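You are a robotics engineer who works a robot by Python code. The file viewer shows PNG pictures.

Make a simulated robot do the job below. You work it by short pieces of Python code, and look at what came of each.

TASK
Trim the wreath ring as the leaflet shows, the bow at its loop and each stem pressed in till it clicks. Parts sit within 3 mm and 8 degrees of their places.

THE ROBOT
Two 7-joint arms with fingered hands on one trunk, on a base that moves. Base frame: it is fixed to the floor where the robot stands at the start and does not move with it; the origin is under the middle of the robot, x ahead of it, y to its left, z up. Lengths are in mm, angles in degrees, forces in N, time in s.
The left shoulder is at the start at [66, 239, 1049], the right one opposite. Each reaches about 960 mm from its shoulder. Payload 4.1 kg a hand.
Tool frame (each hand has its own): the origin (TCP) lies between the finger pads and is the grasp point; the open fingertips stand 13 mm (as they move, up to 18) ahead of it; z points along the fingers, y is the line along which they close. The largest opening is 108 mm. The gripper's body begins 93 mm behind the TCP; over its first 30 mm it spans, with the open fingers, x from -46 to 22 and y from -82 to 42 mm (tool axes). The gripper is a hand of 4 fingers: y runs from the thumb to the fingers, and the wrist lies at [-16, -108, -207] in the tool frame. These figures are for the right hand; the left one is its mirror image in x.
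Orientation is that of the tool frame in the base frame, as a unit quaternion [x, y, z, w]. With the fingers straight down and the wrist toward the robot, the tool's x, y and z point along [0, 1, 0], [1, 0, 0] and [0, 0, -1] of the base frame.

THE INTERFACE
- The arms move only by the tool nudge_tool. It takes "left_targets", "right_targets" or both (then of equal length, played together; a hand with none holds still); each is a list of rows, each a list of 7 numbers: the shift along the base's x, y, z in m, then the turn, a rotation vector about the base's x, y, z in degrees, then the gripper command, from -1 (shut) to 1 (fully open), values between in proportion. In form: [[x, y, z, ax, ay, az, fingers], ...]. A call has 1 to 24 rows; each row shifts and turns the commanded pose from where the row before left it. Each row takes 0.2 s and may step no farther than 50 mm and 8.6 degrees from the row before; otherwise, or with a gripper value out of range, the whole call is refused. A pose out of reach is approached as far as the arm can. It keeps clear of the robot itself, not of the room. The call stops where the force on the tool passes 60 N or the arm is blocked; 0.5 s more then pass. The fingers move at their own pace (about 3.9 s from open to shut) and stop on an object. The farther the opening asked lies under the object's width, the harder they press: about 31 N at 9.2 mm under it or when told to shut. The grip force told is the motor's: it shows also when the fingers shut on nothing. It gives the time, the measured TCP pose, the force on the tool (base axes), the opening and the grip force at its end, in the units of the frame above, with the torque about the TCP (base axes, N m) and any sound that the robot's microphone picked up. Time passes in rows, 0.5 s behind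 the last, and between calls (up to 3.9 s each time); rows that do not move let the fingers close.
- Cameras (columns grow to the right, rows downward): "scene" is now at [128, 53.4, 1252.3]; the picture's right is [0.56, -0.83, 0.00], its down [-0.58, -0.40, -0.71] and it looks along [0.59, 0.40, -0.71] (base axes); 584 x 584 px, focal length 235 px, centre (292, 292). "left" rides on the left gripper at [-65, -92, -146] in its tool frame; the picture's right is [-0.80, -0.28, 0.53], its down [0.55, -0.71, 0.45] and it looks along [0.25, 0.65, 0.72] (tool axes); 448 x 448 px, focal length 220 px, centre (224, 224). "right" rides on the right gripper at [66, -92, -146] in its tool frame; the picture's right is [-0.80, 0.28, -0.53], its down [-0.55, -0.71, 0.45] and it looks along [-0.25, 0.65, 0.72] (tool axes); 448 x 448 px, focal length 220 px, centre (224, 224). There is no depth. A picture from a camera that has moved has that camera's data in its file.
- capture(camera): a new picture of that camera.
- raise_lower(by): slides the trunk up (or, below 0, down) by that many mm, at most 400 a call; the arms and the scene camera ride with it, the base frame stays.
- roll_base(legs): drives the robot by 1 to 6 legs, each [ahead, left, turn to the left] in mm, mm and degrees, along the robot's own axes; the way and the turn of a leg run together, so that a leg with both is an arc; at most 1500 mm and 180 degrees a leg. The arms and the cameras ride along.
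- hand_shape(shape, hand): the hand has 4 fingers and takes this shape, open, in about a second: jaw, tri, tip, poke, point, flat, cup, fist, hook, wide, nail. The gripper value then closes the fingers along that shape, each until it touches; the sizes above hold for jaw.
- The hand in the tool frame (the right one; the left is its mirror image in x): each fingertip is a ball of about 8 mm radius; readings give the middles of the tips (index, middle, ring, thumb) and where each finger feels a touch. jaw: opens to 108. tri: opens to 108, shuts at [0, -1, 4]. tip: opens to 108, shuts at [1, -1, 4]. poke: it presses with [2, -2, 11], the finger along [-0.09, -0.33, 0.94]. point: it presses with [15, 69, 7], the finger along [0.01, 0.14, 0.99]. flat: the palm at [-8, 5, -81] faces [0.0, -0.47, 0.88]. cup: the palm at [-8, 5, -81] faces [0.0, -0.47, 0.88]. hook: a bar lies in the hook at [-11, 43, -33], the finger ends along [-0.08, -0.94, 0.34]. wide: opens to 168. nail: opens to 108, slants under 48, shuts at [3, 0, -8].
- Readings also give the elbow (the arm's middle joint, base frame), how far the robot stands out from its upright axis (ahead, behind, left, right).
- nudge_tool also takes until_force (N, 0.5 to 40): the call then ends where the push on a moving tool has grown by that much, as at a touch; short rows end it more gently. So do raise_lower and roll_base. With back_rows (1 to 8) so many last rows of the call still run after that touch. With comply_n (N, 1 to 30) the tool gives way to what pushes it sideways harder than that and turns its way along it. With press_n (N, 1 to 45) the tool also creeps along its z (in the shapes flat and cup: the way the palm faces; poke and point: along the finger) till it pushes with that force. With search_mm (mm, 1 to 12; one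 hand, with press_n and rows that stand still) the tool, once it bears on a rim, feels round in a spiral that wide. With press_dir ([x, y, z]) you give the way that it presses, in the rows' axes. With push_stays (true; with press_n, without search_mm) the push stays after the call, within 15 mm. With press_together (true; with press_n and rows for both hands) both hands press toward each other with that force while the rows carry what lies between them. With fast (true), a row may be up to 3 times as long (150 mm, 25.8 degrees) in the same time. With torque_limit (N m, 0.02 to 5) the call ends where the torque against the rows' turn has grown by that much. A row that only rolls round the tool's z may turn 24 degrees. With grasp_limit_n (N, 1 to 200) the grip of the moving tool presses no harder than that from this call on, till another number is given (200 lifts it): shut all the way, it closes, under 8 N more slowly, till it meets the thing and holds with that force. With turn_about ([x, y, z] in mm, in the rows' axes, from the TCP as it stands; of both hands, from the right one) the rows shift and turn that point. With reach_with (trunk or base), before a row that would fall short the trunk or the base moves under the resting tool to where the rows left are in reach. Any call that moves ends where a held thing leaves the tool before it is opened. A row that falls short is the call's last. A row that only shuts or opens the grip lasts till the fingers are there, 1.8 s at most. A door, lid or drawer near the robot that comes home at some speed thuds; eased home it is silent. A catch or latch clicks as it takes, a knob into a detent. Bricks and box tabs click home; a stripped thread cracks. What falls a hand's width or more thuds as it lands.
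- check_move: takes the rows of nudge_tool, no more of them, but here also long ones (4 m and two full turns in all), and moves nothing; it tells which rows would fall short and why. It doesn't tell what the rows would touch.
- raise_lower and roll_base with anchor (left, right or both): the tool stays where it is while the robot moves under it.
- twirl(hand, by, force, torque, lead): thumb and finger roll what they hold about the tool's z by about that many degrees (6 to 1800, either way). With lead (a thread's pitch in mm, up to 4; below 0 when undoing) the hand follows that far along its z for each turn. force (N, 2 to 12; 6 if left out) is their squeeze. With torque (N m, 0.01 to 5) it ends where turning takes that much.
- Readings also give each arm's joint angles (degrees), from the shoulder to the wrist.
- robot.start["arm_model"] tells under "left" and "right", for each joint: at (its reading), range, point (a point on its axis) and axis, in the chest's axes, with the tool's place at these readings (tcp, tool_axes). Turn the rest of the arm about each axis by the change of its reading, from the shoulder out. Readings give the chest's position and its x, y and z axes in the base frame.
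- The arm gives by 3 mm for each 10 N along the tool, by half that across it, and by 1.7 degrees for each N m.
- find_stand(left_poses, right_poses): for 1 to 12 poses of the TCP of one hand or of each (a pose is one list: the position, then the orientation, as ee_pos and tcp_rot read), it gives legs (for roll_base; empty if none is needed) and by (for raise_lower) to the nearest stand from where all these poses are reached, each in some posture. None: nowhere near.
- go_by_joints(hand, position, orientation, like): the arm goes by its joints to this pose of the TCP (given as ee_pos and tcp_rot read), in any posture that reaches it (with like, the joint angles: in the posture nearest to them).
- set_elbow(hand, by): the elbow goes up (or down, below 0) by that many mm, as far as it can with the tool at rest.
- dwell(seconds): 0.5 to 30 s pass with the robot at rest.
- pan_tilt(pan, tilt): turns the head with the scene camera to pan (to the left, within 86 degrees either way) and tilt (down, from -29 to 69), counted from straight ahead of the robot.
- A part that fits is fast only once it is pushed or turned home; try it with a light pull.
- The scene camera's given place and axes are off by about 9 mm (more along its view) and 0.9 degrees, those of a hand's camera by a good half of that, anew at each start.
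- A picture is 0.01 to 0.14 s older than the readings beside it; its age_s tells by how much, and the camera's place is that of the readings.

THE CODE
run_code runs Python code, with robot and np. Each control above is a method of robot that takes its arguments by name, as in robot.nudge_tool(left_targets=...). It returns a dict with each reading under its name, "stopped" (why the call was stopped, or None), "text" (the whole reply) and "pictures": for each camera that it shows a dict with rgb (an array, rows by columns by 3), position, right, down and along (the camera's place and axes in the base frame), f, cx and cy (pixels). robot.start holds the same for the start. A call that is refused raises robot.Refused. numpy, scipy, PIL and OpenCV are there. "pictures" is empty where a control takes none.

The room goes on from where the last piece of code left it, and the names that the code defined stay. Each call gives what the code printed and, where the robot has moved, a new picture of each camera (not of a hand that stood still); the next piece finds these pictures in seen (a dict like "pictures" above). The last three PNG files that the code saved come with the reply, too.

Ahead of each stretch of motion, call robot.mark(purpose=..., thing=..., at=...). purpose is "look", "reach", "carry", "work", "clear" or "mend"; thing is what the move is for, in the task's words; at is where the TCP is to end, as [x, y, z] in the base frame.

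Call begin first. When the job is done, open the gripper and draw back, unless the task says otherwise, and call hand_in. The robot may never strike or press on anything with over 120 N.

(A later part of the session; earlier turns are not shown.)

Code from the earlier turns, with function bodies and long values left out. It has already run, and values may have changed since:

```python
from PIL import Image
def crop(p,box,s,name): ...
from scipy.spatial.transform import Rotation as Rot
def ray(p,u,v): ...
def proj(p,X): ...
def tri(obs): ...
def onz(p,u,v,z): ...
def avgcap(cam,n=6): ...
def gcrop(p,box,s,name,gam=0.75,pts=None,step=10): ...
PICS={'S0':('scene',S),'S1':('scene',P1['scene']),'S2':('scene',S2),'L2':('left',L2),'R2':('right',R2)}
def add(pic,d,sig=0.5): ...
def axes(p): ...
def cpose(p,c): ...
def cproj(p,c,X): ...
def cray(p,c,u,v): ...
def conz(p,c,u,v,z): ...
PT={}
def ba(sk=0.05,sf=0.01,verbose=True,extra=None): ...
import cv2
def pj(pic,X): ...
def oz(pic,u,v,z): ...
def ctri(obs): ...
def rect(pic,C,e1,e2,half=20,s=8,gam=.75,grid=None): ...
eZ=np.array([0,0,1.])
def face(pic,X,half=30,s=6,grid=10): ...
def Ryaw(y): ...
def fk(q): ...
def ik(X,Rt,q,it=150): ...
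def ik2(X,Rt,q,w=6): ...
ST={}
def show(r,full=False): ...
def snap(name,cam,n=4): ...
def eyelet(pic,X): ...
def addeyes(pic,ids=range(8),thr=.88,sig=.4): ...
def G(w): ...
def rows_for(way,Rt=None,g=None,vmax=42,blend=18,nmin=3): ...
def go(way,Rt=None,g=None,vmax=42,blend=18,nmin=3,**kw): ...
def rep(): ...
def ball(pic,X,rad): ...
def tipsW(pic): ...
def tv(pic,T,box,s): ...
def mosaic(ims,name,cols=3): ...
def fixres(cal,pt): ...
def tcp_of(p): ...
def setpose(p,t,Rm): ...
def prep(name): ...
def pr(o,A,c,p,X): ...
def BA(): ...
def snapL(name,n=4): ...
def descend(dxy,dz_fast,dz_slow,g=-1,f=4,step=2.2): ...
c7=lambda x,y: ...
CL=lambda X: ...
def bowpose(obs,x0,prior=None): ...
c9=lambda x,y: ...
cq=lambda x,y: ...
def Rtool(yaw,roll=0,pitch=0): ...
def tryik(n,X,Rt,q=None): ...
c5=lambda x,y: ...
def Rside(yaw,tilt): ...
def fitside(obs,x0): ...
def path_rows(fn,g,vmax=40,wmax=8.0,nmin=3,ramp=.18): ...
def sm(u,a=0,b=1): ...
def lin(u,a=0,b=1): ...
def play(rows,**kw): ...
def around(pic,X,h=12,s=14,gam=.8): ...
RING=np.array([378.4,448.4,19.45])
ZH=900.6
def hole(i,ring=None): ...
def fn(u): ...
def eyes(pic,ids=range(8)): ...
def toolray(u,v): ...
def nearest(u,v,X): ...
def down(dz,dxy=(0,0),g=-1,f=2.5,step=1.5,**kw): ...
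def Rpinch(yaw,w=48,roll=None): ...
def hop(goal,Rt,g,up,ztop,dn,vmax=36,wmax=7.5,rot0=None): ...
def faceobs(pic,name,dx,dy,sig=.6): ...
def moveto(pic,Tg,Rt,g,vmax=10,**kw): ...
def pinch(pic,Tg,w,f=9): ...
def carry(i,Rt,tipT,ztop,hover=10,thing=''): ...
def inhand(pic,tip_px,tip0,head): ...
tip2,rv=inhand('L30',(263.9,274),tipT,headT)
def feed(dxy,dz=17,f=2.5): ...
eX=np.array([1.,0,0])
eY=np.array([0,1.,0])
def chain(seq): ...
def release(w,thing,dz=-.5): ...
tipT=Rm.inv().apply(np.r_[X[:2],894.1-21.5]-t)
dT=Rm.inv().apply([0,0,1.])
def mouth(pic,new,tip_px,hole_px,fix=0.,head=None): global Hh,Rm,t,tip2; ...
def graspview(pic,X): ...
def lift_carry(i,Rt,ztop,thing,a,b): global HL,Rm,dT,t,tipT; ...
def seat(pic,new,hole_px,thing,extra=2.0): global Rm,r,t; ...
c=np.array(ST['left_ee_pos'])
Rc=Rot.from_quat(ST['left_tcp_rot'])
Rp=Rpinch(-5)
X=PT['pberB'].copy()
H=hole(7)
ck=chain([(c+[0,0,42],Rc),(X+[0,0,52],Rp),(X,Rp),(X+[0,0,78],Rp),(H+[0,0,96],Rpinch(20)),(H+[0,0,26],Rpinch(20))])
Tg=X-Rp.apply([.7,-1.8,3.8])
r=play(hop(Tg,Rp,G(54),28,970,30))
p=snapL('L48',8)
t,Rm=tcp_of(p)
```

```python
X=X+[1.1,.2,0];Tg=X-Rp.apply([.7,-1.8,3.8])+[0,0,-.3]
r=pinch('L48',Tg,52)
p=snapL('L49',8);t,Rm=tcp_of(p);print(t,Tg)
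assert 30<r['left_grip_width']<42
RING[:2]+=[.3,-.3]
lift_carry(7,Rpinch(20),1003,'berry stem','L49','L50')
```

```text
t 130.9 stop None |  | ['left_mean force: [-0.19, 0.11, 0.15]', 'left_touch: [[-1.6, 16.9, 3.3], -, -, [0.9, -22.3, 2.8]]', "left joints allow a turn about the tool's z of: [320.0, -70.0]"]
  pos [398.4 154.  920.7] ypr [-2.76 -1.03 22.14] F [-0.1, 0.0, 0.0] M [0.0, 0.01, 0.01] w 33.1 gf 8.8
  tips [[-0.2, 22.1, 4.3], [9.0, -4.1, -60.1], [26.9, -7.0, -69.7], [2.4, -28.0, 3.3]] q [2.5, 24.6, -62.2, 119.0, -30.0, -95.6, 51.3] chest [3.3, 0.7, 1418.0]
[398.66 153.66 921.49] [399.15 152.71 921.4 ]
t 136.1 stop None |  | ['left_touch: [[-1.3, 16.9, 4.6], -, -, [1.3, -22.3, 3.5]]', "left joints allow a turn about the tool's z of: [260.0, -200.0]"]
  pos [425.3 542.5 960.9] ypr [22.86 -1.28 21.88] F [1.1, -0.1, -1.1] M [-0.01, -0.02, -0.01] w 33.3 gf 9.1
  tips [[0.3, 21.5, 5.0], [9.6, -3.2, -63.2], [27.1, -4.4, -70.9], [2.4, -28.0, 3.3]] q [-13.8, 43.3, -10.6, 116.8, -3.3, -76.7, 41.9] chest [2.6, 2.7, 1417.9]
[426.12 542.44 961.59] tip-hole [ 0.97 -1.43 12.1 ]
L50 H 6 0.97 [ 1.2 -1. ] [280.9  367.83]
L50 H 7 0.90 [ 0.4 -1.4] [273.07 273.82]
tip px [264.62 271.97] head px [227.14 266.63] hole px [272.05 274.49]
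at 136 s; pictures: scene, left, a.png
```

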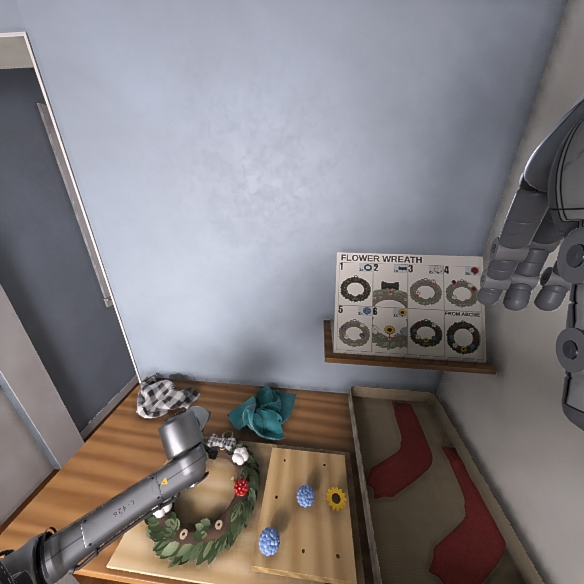

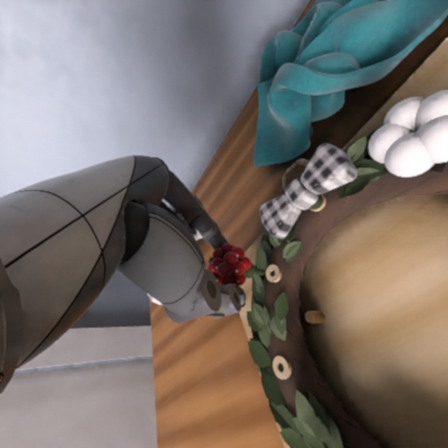

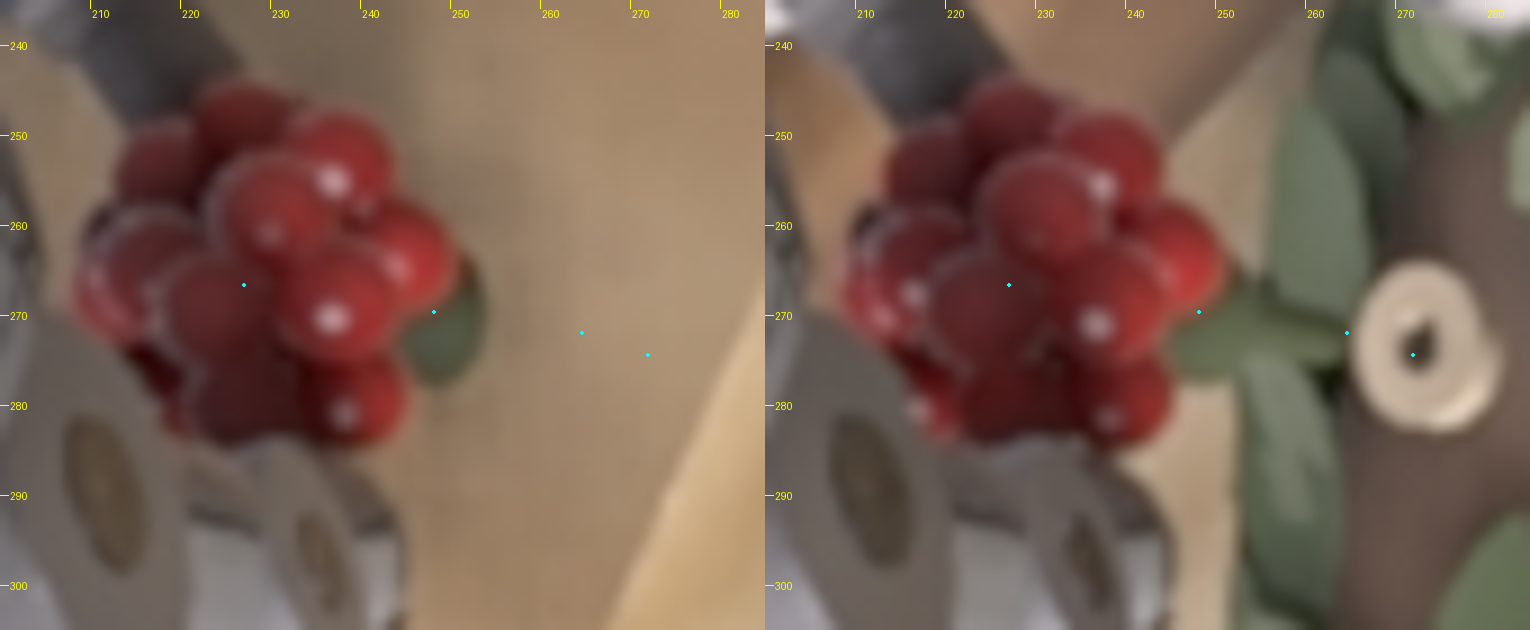

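```python
mouth('L50','L51',(265.2,273.3),(272.4,273.4),head=tipT+HL*dT)
rad=Ryaw(RING[2]).apply([0,1,0])
Image.fromarray(rect('L50',hole(0)+[0,0,30.5],np.cross(rad,eZ),-rad,(56,36),8,.8,10)).save('b.png')
```

```text
tip [-17.34  -3.61  45.65] shift(world) [-1.38 -0.54  0.  ] tilt fix [ 0.78 -1.43  0.  ]
hole [424.8  543.72 900.6 ]
t 137.4 stop None |  | ['left_touch: [[-1.0, 16.4, 4.4], -, -, [0.6, -22.7, 1.7]]', "left joints allow a turn about the tool's z of: [260.0, -200.0]"]
  pos [426.5 544.4 950.9] ypr [22.89 -1.12 21.91] F [0.4, 0.6, -0.2] M [-0.03, 0.02, 0.0] w 33.7 gf 9.1
  tips [[0.3, 21.5, 5.0], [9.6, -3.2, -63.2], [27.1, -4.4, -70.9], [2.4, -28.0, 3.3]] q [-13.8, 43.3, -11.5, 115.0, -3.8, -74.9, 42.9] chest [4.1, 2.5, 1417.9]
[426.69 544.19 951.42] tip-hole [-0.86  0.38  1.93] px [265.2 273.3] [266.77 272.53]
L51 H 6 0.97 [ 0.8 -0.5] [274.37 371.04]
at 137 s; pictures: scene, left, a.png, b.png
```

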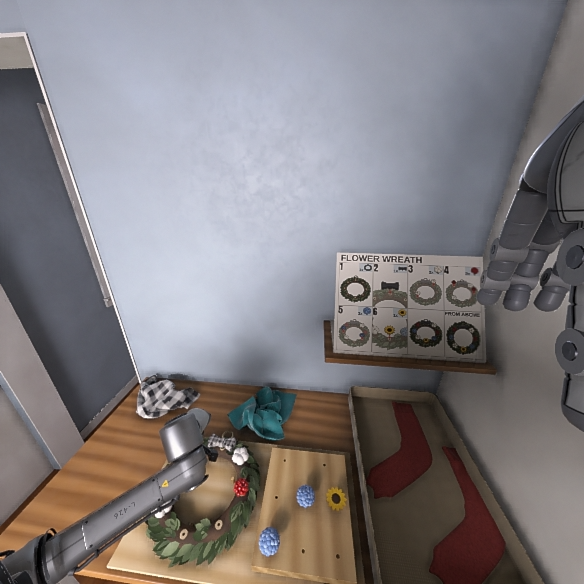

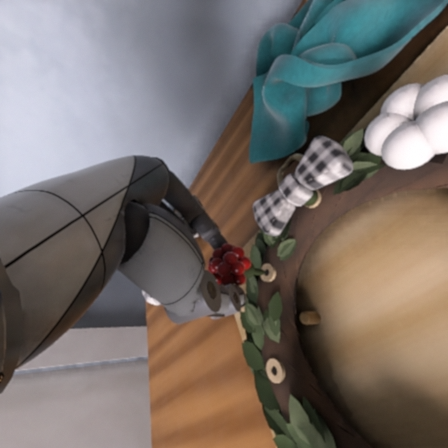

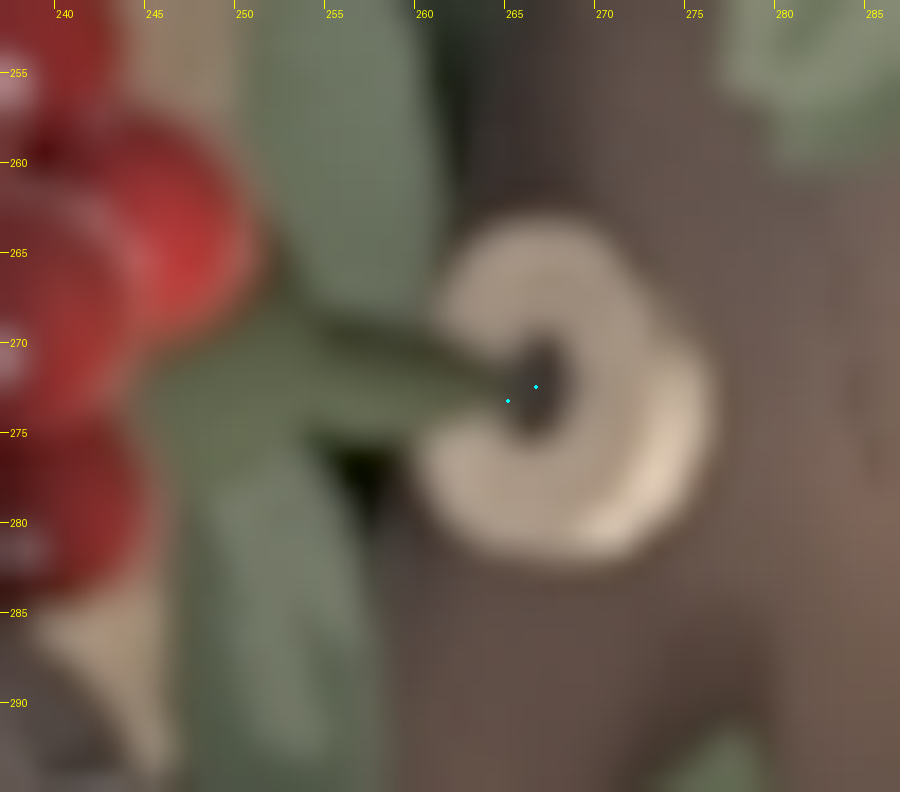

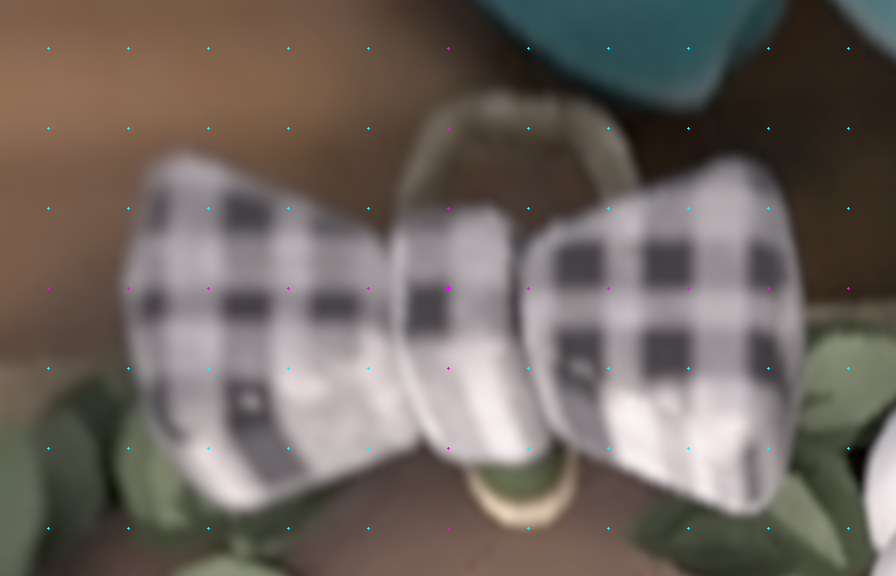

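```python
print(seat('L51','L52',(266.7,273.0),'berry stem'))
```

```text
corr [ 0.44 -0.22 -1.93]
t 139.9 stop None |  | ['left_touch: [[-1.1, 17.4, 4.2], -, -, [1.1, -21.8, 1.1]]', "left joints allow a turn about the tool's z of: [260.0, -190.0]"]
  pos [426.7 544.7 932.3] ypr [22.89 -1.12 21.91] F [-0.6, 1.1, -0.8] M [0.01, -0.02, -0.01] w 34.1 gf 9.0
  tips [[0.3, 21.5, 5.0], [9.6, -3.2, -63.2], [27.1, -4.4, -70.9], [2.4, -28.0, 3.3]] q [-13.8, 42.0, -12.4, 112.3, -5.5, -72.6, 43.4] chest [4.2, 2.5, 1417.9]
t 141.9 stop stopped in row 6 (left hand): the force on the tool changed by as much as was asked; the commanded pose now lies on the row's line, as far along as the tool got |  | ['left_touch: [[-0.8, 18.4, 4.4], -, -, [2.7, -22.1, 3.3]]', "left joints allow a turn about the tool's z of: [260.0, -190.0]", 'heard: snap', "stopped in row 6 (left hand): the force on the tool changed by as much as was asked; the commanded pose now lies on the row's line, as far along as the tool got"]
  pos [426.8 543.7 926.8] ypr [22.97 -1.17 22.07] F [-1.1, 2.7, 2.6] M [0.0, 0.04, 0.01] w 34.2 gf 8.8
  tips [[0.2, 22.6, 4.0], [9.6, -3.2, -63.2], [27.1, -4.4, -70.9], [2.4, -28.0, 3.3]] q [-13.7, 41.6, -12.6, 111.4, -6.0, -71.9, 43.5] chest [3.8, 2.5, 1417.9]
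depth 22.098919832852403 snap True
t 143.4 stop None |  | ['left_mean force: [-0.03, -0.56, -1.98]', 'left_touch: [[-1.0, 16.6, 4.1], -, -, [1.1, -21.4, 3.2]]', "left joints allow a turn about the tool's z of: [260.0, -190.0]"]
  pos [425.8 543.4 929.3] ypr [22.91 -1.03 21.84] F [-0.2, -0.2, -1.8] M [-0.04, 0.0, 0.04] w 33.7 gf 8.9
  tips [[0.4, 22.0, 3.7], [9.6, -3.2, -63.2], [27.1, -4.4, -70.9], [2.4, -28.0, 3.3]] q [-13.8, 41.6, -12.5, 111.7, -5.9, -72.1, 43.5] chest [4.3, 2.6, 1417.9]
True
at 143 s; pictures: scene, left, a.png
```

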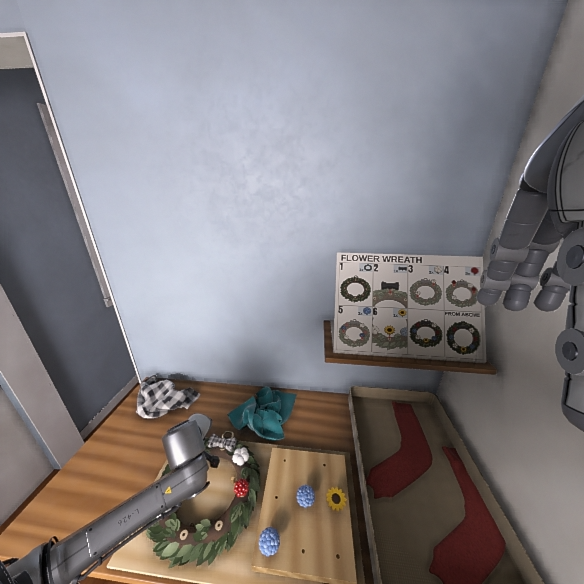

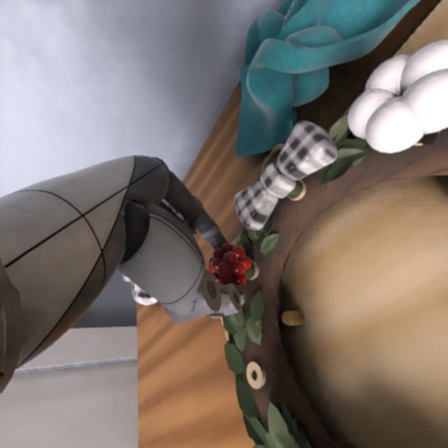

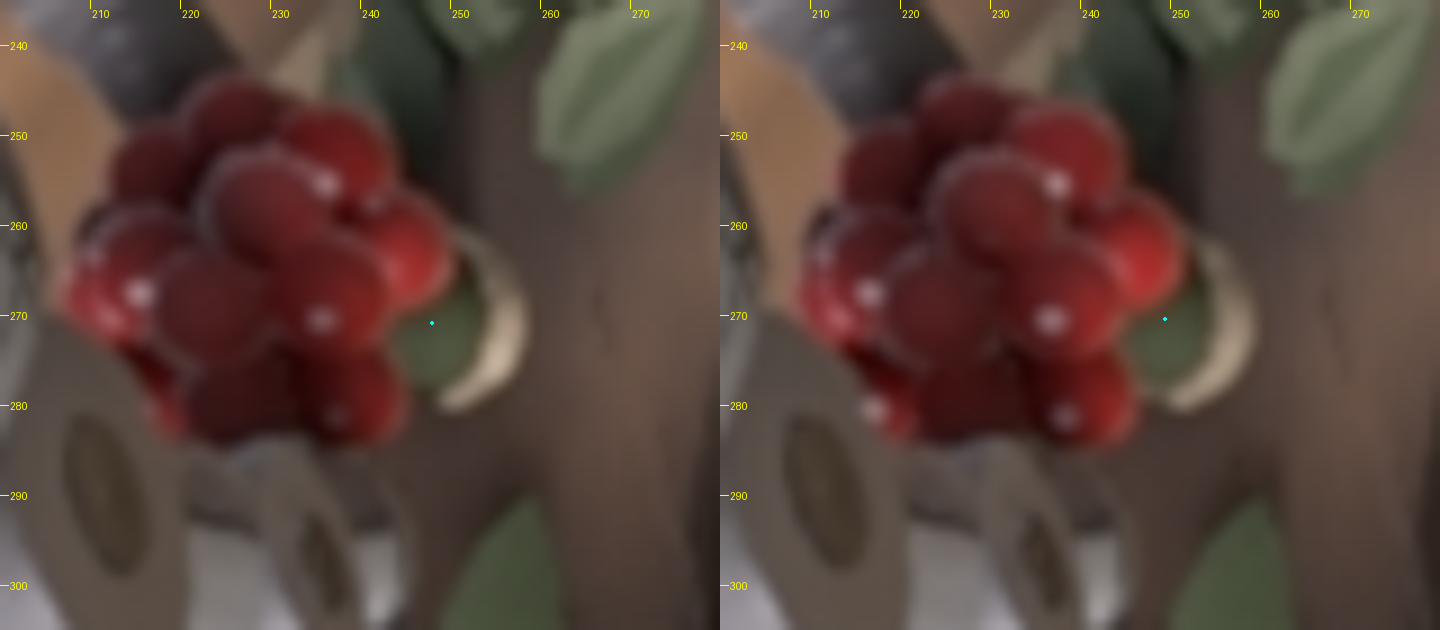

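```python
c=np.array(ST['left_ee_pos']);Rc=Rot.from_quat(ST['left_tcp_rot'])
Rp=Rpinch(-48);X=PT['pbluB'].copy();X[2]=919;H=hole(3)
ims=[]
for pic in ('L43','L45','L46','L48'):
    b=rect(pic,np.r_[X[:2],894.1],-eY,-eX,20,9,.6,5);cv2.circle(b,(180,180),int(6.7*9),(255,255,0),1);ims.append(np.vstack([face(pic,X,30,6),b]))
Image.fromarray(np.hstack(ims)).save('b.png')
ck=chain([(c+[0,0,42],Rc),(X+[0,0,52],Rp),(X,Rp),(X+[0,0,58],Rp),(H+[0,0,76],Rp),(H+[0,0,26],Rp)]);print(ck);assert ck.startswith('every')
r=release(54,'berry stem',-1.5)
assert r['left_grip_width']>48
Tg=X-Rp.apply([1.2,-2.4,3.8])
robot.mark(purpose='reach',thing='blue flower stem',at=Tg.tolist())
r=play(hop(Tg,Rp,lambda s:G(54) if s<30 else G(67),28,974,30))
p=snapL('L53',8);t,Rm=tcp_of(p);print(t,Tg);eyes('L53')
graspview('L53',X)
```

```text
every row is in reach
t 145.3 stop None |  | ["left joints allow a turn about the tool's z of: [260.0, -190.0]"]
  pos [426.9 541.6 926.7] ypr [22.89 -1.12 21.91] F [-0.4, -1.1, 0.6] M [-0.02, -0.01, -0.01] w 54.6 gf 0.1
  tips [[0.4, 35.2, 4.9], [9.7, -3.7, -51.3], [27.1, -7.7, -59.4], [2.9, -34.9, 3.0]] q [-13.6, 41.6, -12.6, 111.6, -5.9, -72.1, 43.5] chest [4.1, 2.4, 1417.9]
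t 149.2 stop None |  | ["left joints allow a turn about the tool's z of: [270.0, -70.0]"]
  pos [365.6 223.3 924.3] ypr [-45.03  -1.11  22.26] F [-0.3, 0.2, 0.8] M [0.0, 0.05, -0.03] w 66.7 gf 0.0
  tips [[0.2, 40.8, 4.2], [9.7, -3.7, -51.3], [26.9, -6.9, -59.9], [4.2, -41.0, 3.4]] q [-14.9, 44.2, -47.3, 131.0, -13.5, -53.5, 12.9] chest [3.4, 1.0, 1419.0]
[365.67 222.62 924.04] [364.99 222.36 922.12]
at 149 s; pictures: scene, left, b.png, a.png
```

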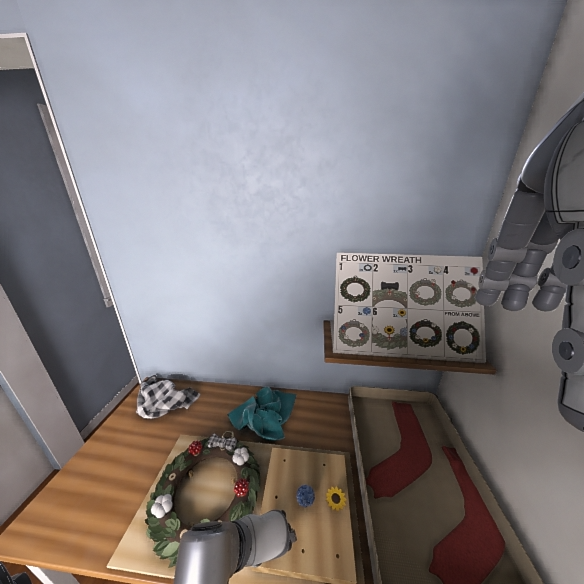

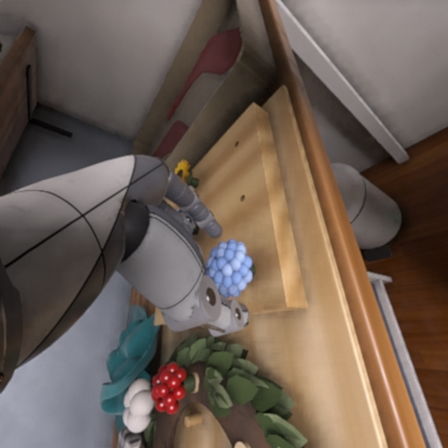

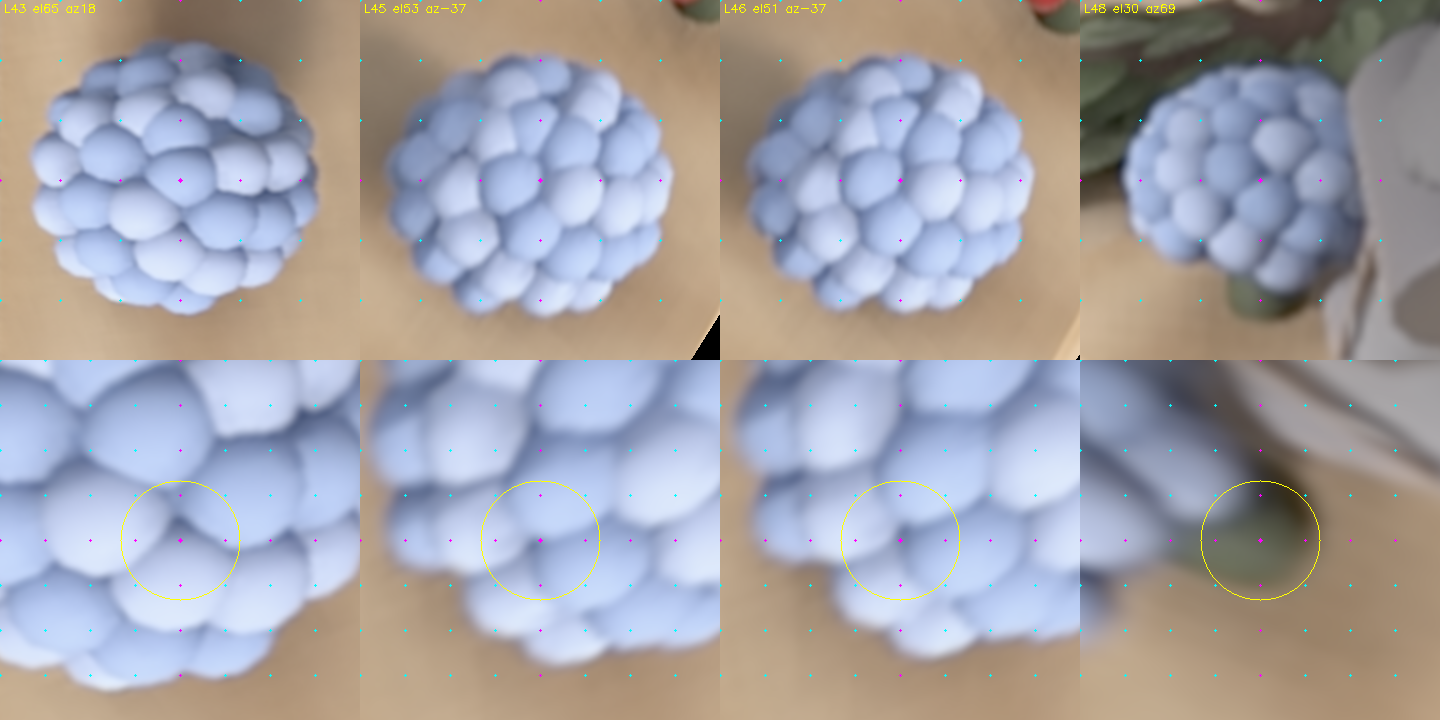

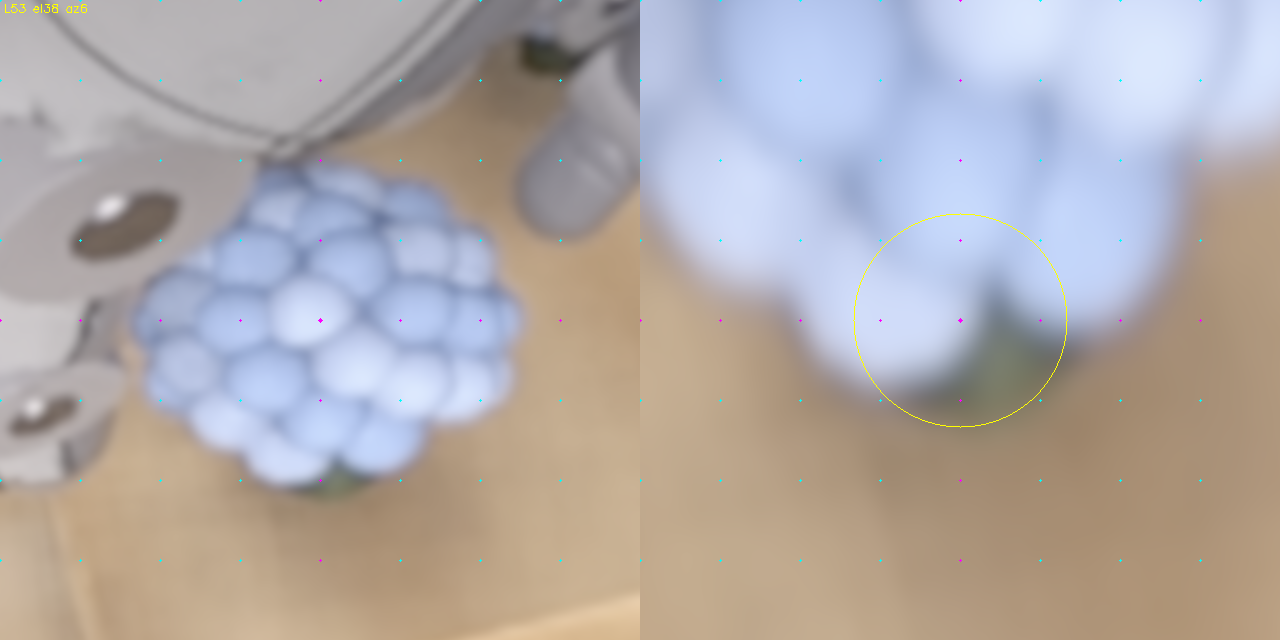

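```python
X=X+[.6,-.6,0];Tg=X-Rp.apply([1.2,-2.4,3.8])+[0,0,-.3]
r=pinch('L53',Tg,63)
p=snapL('L54',8);t,Rm=tcp_of(p);print(t,Tg)
assert 36<r['left_grip_width']<54 and 'left_touch' in r
lift_carry(3,Rp,976,'blue flower stem','L54','L55')
```

```text
t 151.6 stop None |  | ['left_mean force: [-0.27, -0.2, -0.02]', 'left_touch: [[0.5, 20.0, 4.1], -, -, [2.4, -25.5, 2.7]]', "left joints allow a turn about the tool's z of: [270.0, -70.0]"]
  pos [366.4 224.4 921.1] ypr [-45.03  -1.11  22.26] F [0.6, 0.7, 0.3] M [0.01, -0.02, 0.02] w 40.5 gf 9.1
  tips [[-1.1, 25.0, 3.5], [10.4, -4.3, -60.4], [27.2, -5.3, -68.5], [3.4, -31.7, 3.5]] q [-14.9, 44.1, -47.3, 130.6, -13.6, -53.1, 13.0] chest [3.3, 1.0, 1419.0]
[366.38 224.66 921.86] [365.59 221.76 921.82]
t 154.3 stop None |  | ['left_touch: [[0.0, 20.2, 4.3], -, -, [1.7, -24.3, 3.3]]', "left joints allow a turn about the tool's z of: [240.0, -80.0]"]
  pos [333.6 353.8 960.2] ypr [-45.31  -1.19  21.96] F [0.0, 0.0, 0.1] M [0.0, 0.03, 0.03] w 40.2 gf 8.6
  tips [[0.2, 25.1, 3.6], [10.2, -1.8, -63.2], [27.0, -4.5, -70.7], [2.6, -30.9, 2.4]] q [-30.8, 63.7, -29.7, 134.4, -4.5, -34.6, 15.5] chest [3.3, 1.9, 1418.7]
[333.36 353.92 960.78] tip-hole [-0.75 -0.73 10.92]
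L55 H 3 0.88 [-0.9 -2. ] [273.56 270.93]
L55 H 4 0.92 [ 0.1 -1.6] [313.51 362.94]
tip px [265.64 271.03] head px [227.58 265.4 ] hole px [272.54 272.78]
at 154 s; pictures: scene, left, a.png
```

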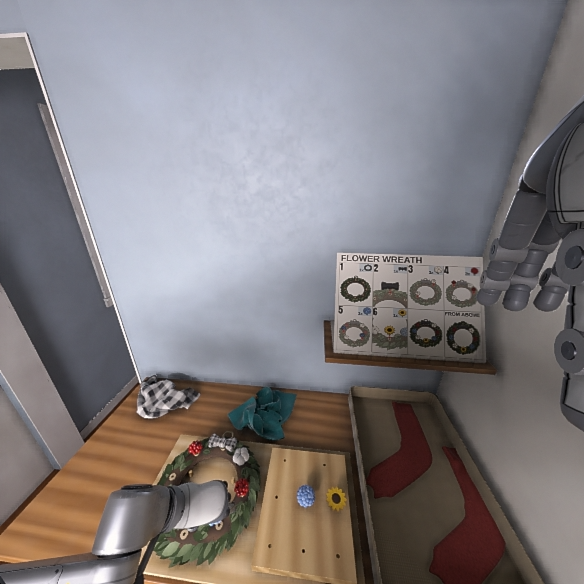

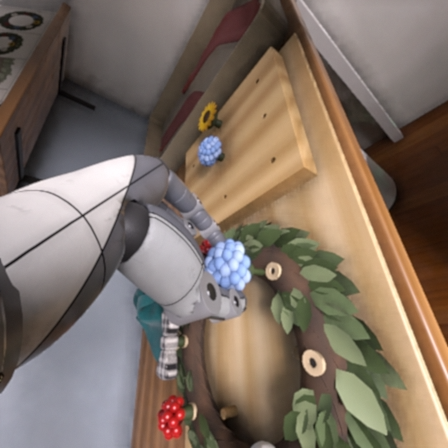

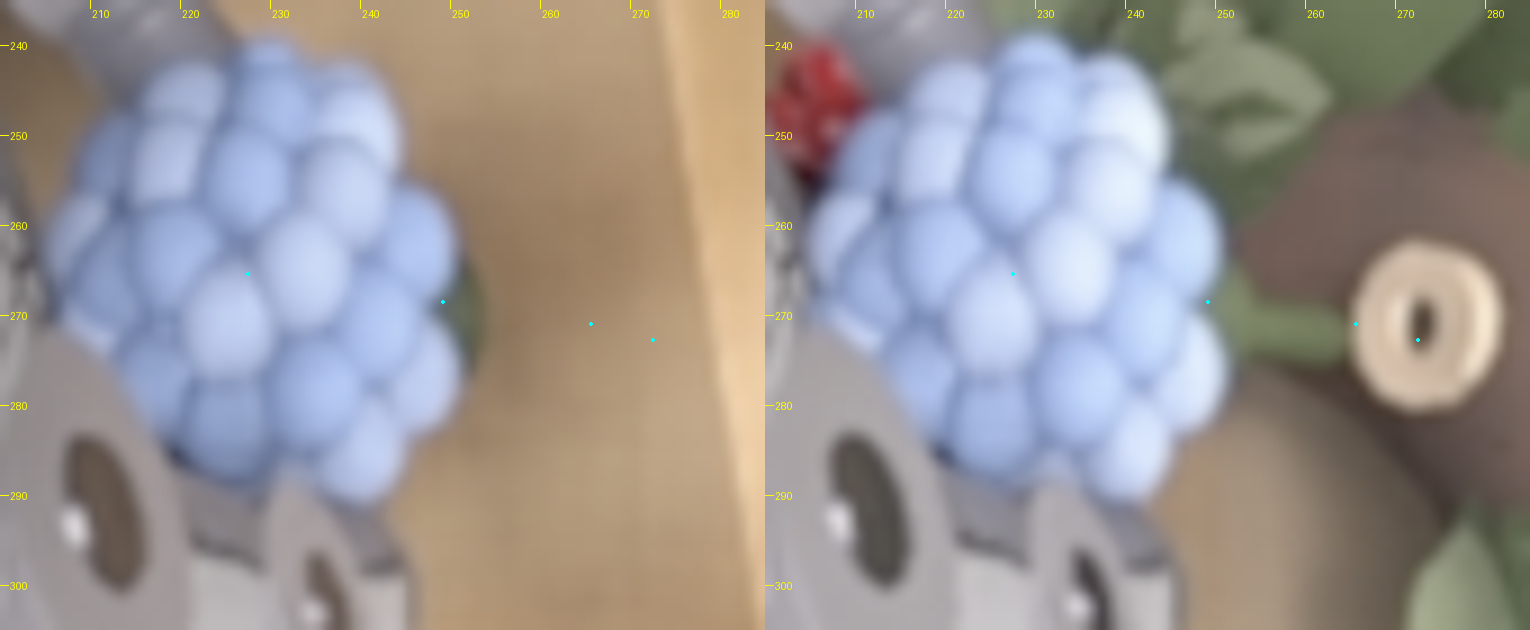

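```python
RING[:2]+=[0,-1.0]
mouth('L55','L56',(265.7,272.6),(273,270.8),head=nearest(227.8,266.6,np.array([1.,-2.2,3.8])))
```

```text
tip [-18.05  -3.2   45.77] shift(world) [-0.4   1.43 -0.  ] tilt fix [-0.37 -1.33 -0.  ]
hole [333.19 353.07 900.6 ]
t 155.6 stop None |  | ['left_touch: [[1.2, 20.4, 3.6], -, -, [1.5, -24.3, 2.2]]', "left joints allow a turn about the tool's z of: [240.0, -70.0]"]
  pos [334.7 350.5 950.1] ypr [-45.29  -1.08  22.  ] F [0.0, 0.4, -0.3] M [-0.01, 0.01, -0.01] w 39.8 gf 9.0
  tips [[0.2, 25.1, 3.6], [10.2, -1.8, -63.2], [27.0, -4.5, -70.7], [2.6, -30.9, 2.4]] q [-29.9, 62.2, -30.8, 133.2, -5.2, -34.7, 14.9] chest [3.4, 1.7, 1418.7]
[335.18 350.97 950.47] tip-hole [ 0.82 -0.21  0.61] px [265.7 272.6] [266.73 273.05]
L56 H 3 0.83 [-1.4  0.2] [267.48 274.55]
L56 H 4 0.93 [0.1 0.3] [306.99 371.65]
at 156 s; pictures: scene, left, a.png
```

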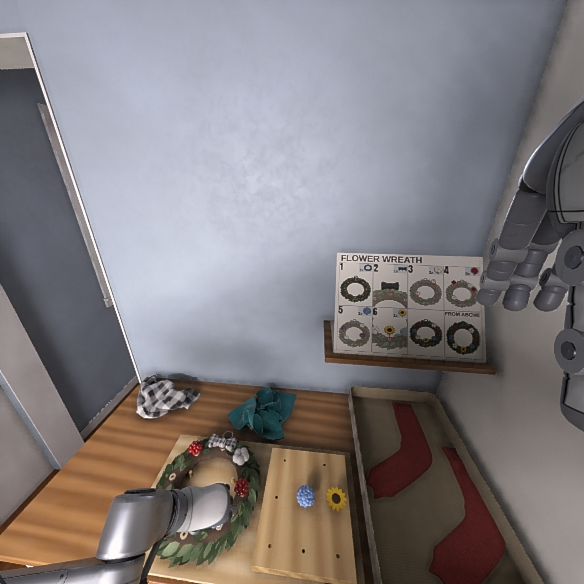

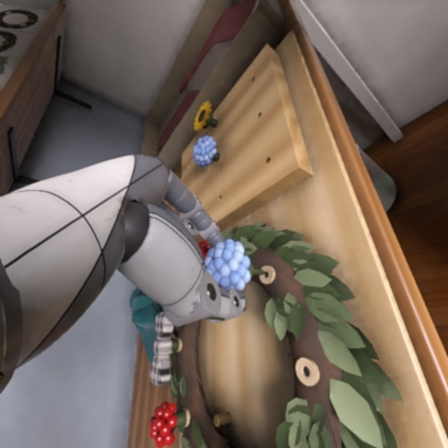

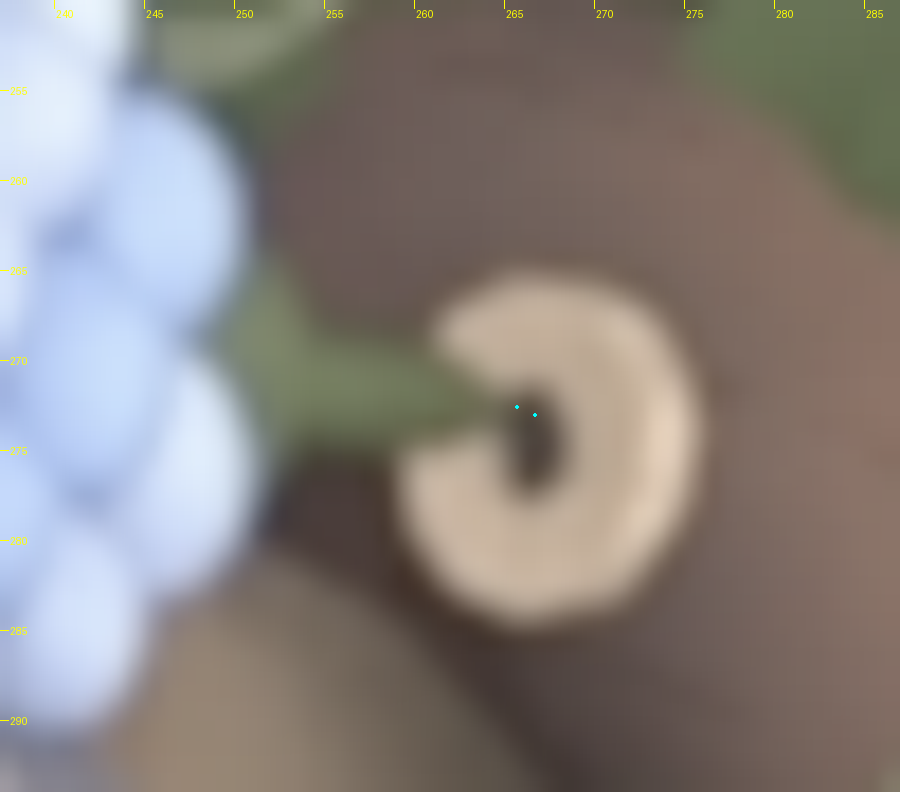

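```python
print(seat('L56','L57',(266.6,274.5),'blue flower stem'))
```

```text
corr [-0.96  1.57 -0.61]
t 157.9 stop None |  | ['left_touch: [[0.8, 19.6, 3.9], -, -, [1.9, -24.9, 3.2]]', "left joints allow a turn about the tool's z of: [240.0, -70.0]"]
  pos [333.1 352.4 933.6] ypr [-45.29  -1.08  22.  ] F [0.2, -1.2, 0.3] M [-0.02, -0.06, -0.03] w 39.8 gf 9.1
  tips [[0.2, 25.1, 3.6], [10.2, -1.8, -63.2], [27.0, -4.5, -70.7], [2.6, -30.9, 2.4]] q [-29.8, 60.3, -31.4, 130.3, -6.0, -32.7, 14.1] chest [3.5, 1.6, 1418.7]
t 159.6 stop None |  | ['left_touch: [[0.6, 20.9, 3.8], -, -, [1.7, -25.2, 2.8]]', "left joints allow a turn about the tool's z of: [250.0, -70.0]", 'heard: snap']
  pos [334.5 351.4 927.3] ypr [-45.39  -1.06  22.01] F [-0.4, -2.2, 3.2] M [0.01, 0.02, 0.01] w 40.6 gf 8.5
  tips [[0.2, 25.1, 3.6], [10.2, -1.8, -63.2], [27.0, -4.5, -70.7], [2.6, -30.9, 2.4]] q [-29.5, 59.7, -31.7, 129.2, -6.1, -32.2, 13.8] chest [2.5, 1.1, 1419.5]
depth 22.677519442791436 snap True
t 161.1 stop None |  | ['left_mean force: [0.34, 0.68, -1.96]', 'left_touch: [[0.0, 19.6, 4.2], -, -, [2.4, -25.3, 2.4]]', "left joints allow a turn about the tool's z of: [250.0, -70.0]"]
  pos [333.1 351.9 931.5] ypr [-45.39  -1.06  22.01] F [-0.2, 0.1, -1.7] M [0.02, 0.02, -0.02] w 40.4 gf 9.0
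  tips [[0.2, 25.1, 3.6], [10.2, -1.8, -63.2], [27.0, -4.5, -70.7], [2.6, -30.9, 2.4]] q [-29.7, 60.2, -31.5, 130.0, -5.9, -32.6, 14.0] chest [3.1, 2.3, 1419.2]
True
at 161 s; pictures: scene, left, a.png
```

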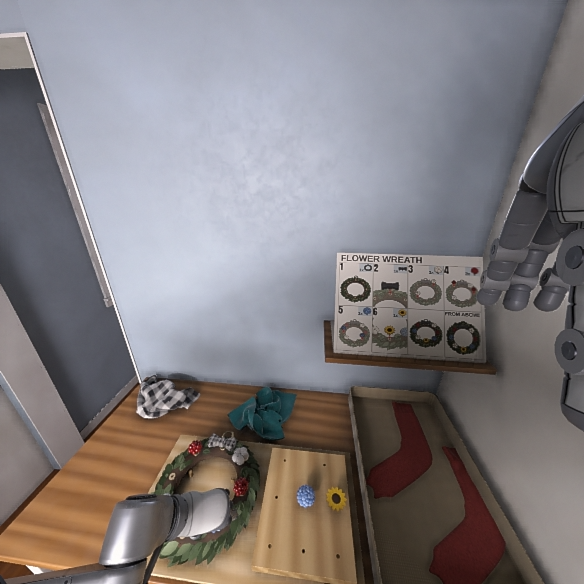

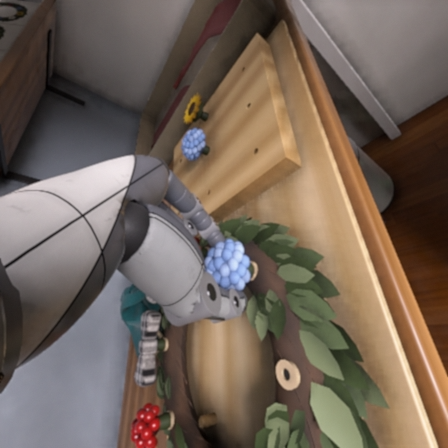

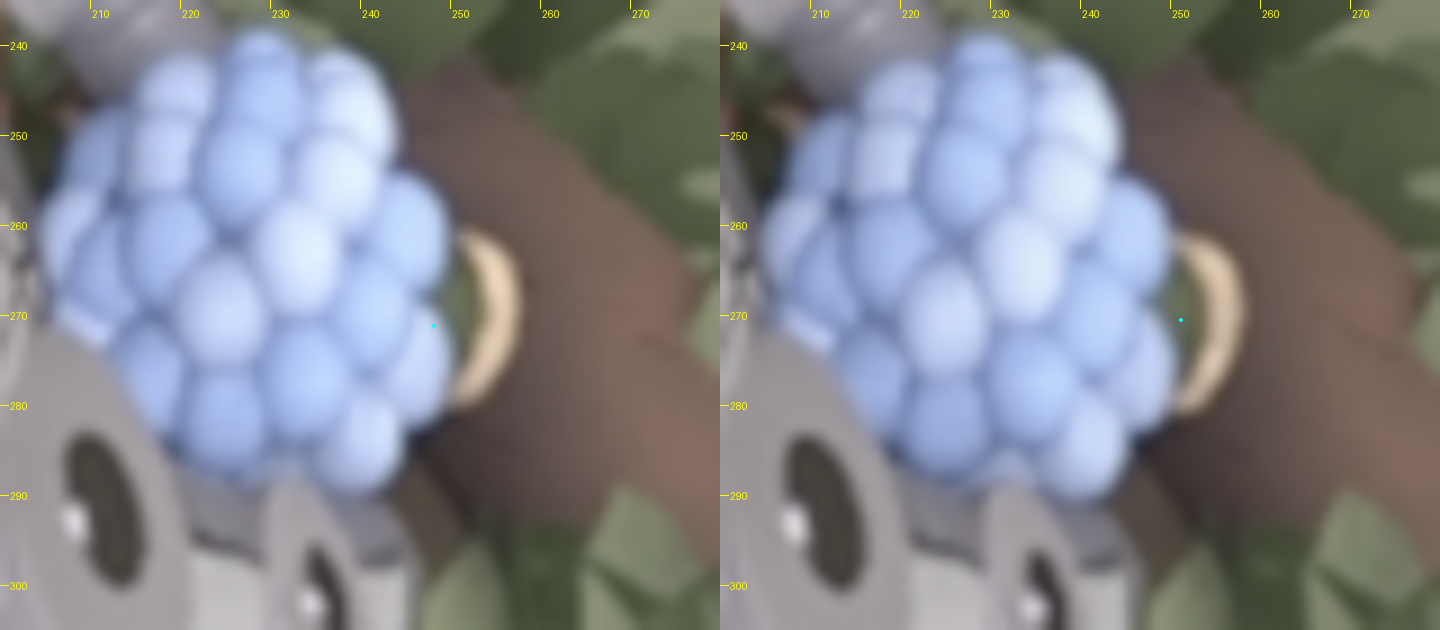

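```python
c=np.array(ST['left_ee_pos']);Rc=Rot.from_quat(ST['left_tcp_rot'])
Rp=Rpinch(-22);X=PT['pbluA'].copy()+[.4,0,0];X[2]=919;H=hole(6)
ck=chain([(c+[0,0,42],Rc),(X+[0,0,52],Rp),(X,Rp),(X+[0,0,85],Rp),(H+[0,0,104],Rpinch(-48)),(H+[0,0,26],Rpinch(-48))]);print(ck);assert ck.startswith('every')
r=release(64,'blue flower stem',-2)
assert r['left_grip_width']>58
Tg=X-Rp.apply([1.2,-2.4,3.8])
robot.mark(purpose='reach',thing='blue flower stem',at=Tg.tolist())
r=play(hop(Tg,Rp,G(64),28,972,30))
p=snapL('L58',8);t,Rm=tcp_of(p);print(t,Tg);snap('S58','scene',8);prep('S58');eyes('S58')
graspview('L58',X)
Xs=np.r_[PT['sun'][:2],914]
Image.fromarray(np.hstack([face(pic,Xs,32,6) for pic in ('L43','L48','L28','L58')])).save('b.png')
```

```text
every row is in reach
t 162.9 stop None |  | ["left joints allow a turn about the tool's z of: [250.0, -70.0]"]
  pos [334.1 353.4 930.1] ypr [-45.32  -1.29  21.92] F [0.4, -0.3, -0.4] M [0.01, 0.04, 0.01] w 66.3 gf 0.1
  tips [[0.7, 39.5, 4.2], [10.5, -4.2, -51.4], [26.6, -7.0, -60.6], [4.2, -40.2, 3.3]] q [-29.6, 60.1, -31.5, 129.8, -6.0, -32.5, 13.9] chest [2.9, 2.0, 1419.3]
t 166.1 stop None |  | ["left joints allow a turn about the tool's z of: [290.0, -80.0]"]
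  pos [485.4 188.5 921.8] ypr [-19.19  -0.99  22.08] F [0.1, -0.3, 0.4] M [-0.02, 0.0, 0.01] w 66.3 gf 0.0
  tips [[0.7, 39.5, 4.2], [10.5, -4.2, -51.4], [27.2, -7.2, -59.7], [4.2, -40.2, 3.3]] q [1.9, 25.2, -45.8, 115.7, -18.3, -75.1, 27.5] chest [3.7, 0.5, 1417.3]
[485.55 188.33 921.31] [484.79 189.15 922.12]
S58 H 4 0.94 [-1.4  1.7] [182.63 534.92]
S58 H 6 0.93 [0.7 0.9] [171.86 476.79]
at 166 s; pictures: scene, left, a.png, b.png
```

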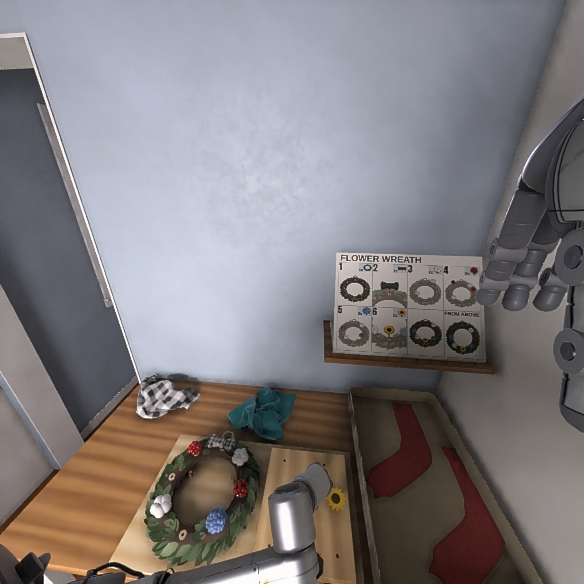

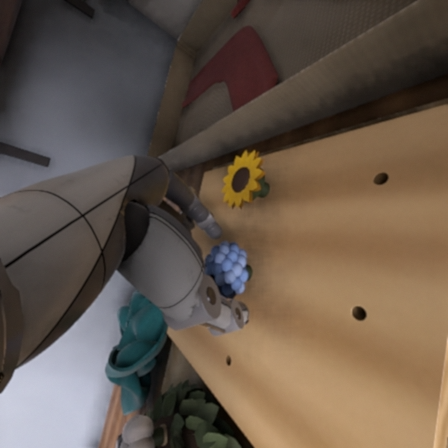

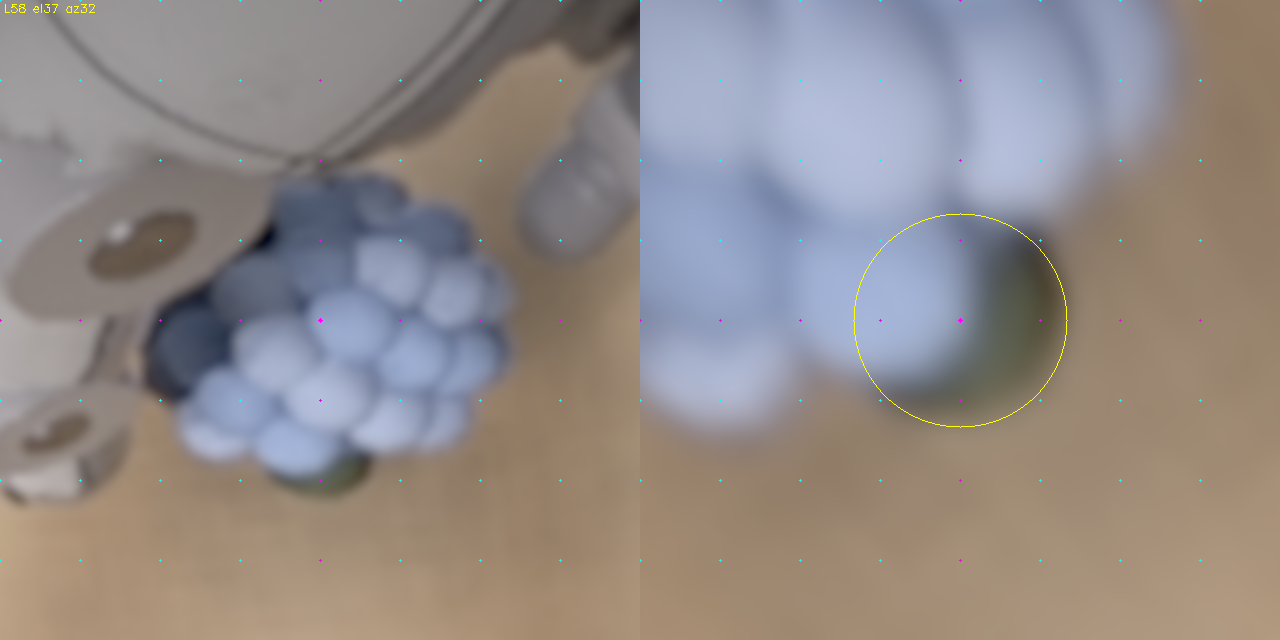

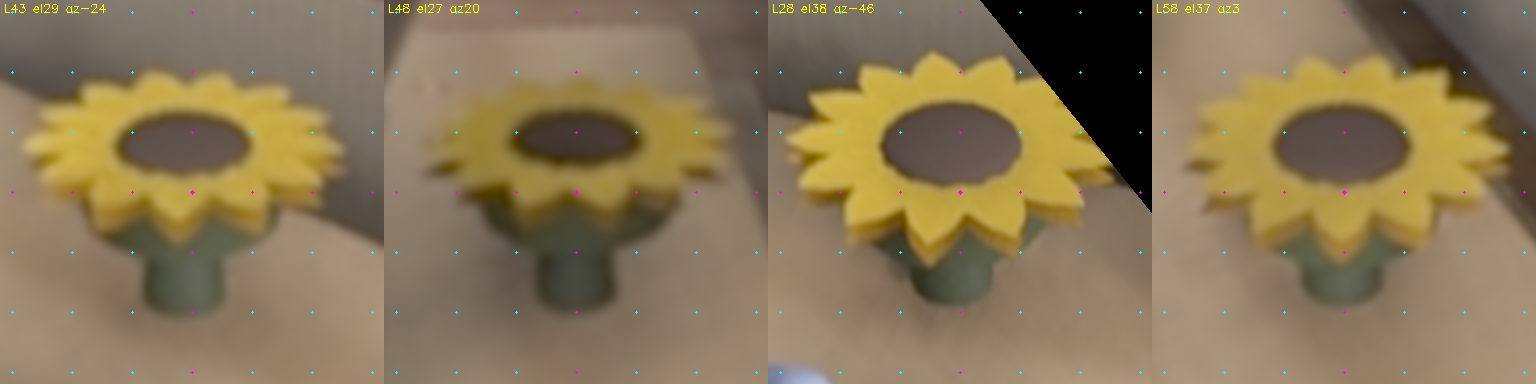

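```python
X=X+[.7,0,0];Tg=X-Rp.apply([1.2,-2.4,3.8])+[0,0,-.3]
r=pinch('L58',Tg,62)
p=snapL('L59',8);t,Rm=tcp_of(p);print(t,Tg)
assert 36<r['left_grip_width']<54 and 'left_touch' in r
RING+=[-.3,.3,-.5]
lift_carry(6,Rpinch(-48),1005,'blue flower stem','L59','L60')
```

```text
t 168.6 stop None |  | ['left_mean force: [0.21, 0.23, 0.08]', 'left_touch: [[0.1, 18.9, 4.4], -, -, [2.6, -26.0, 3.4]]', "left joints allow a turn about the tool's z of: [290.0, -80.0]"]
  pos [486.1 187.8 922.2] ypr [-19.21  -1.11  21.86] F [0.3, 0.0, 0.2] M [0.01, -0.03, 0.0] w 41.5 gf 8.5
  tips [[-0.5, 23.9, 3.9], [8.5, -4.0, -61.0], [26.5, -6.1, -68.3], [2.5, -31.9, 3.1]] q [1.8, 25.3, -45.8, 115.8, -18.3, -75.0, 27.5] chest [3.8, 0.4, 1417.3]
[485.48 188.35 921.96] [485.49 189.15 921.82]
t 173.1 stop None |  | ['left_touch: [[0.8, 18.7, 3.6], -, -, [2.2, -26.1, 2.8]]', "left joints allow a turn about the tool's z of: [20.0, -100.0]"]
  pos [339.7 547.  958.9] ypr [-45.04  -1.18  22.11] F [-0.2, -0.3, -0.2] M [-0.02, -0.01, -0.02] w 40.9 gf 9.5
  tips [[-0.5, 23.9, 3.9], [9.4, -1.9, -64.2], [26.4, -5.3, -70.7], [2.5, -31.9, 3.1]] q [-42.6, 78.2, -12.1, 115.6, 23.4, -4.8, 1.2] chest [1.3, 2.1, 1418.3]
[340.4  546.64 959.16] tip-hole [-3.15  2.64  9.21]
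L60 H 4 0.93 [-0.1  0.5] [353.9  127.25]
L60 H 6 0.88 [-0.6  0. ] [268.99 272.38]
tip px [263.99 274.68] head px [226.06 269.45] hole px [268.54 272.26]
at 173 s; pictures: scene, left, a.png
```

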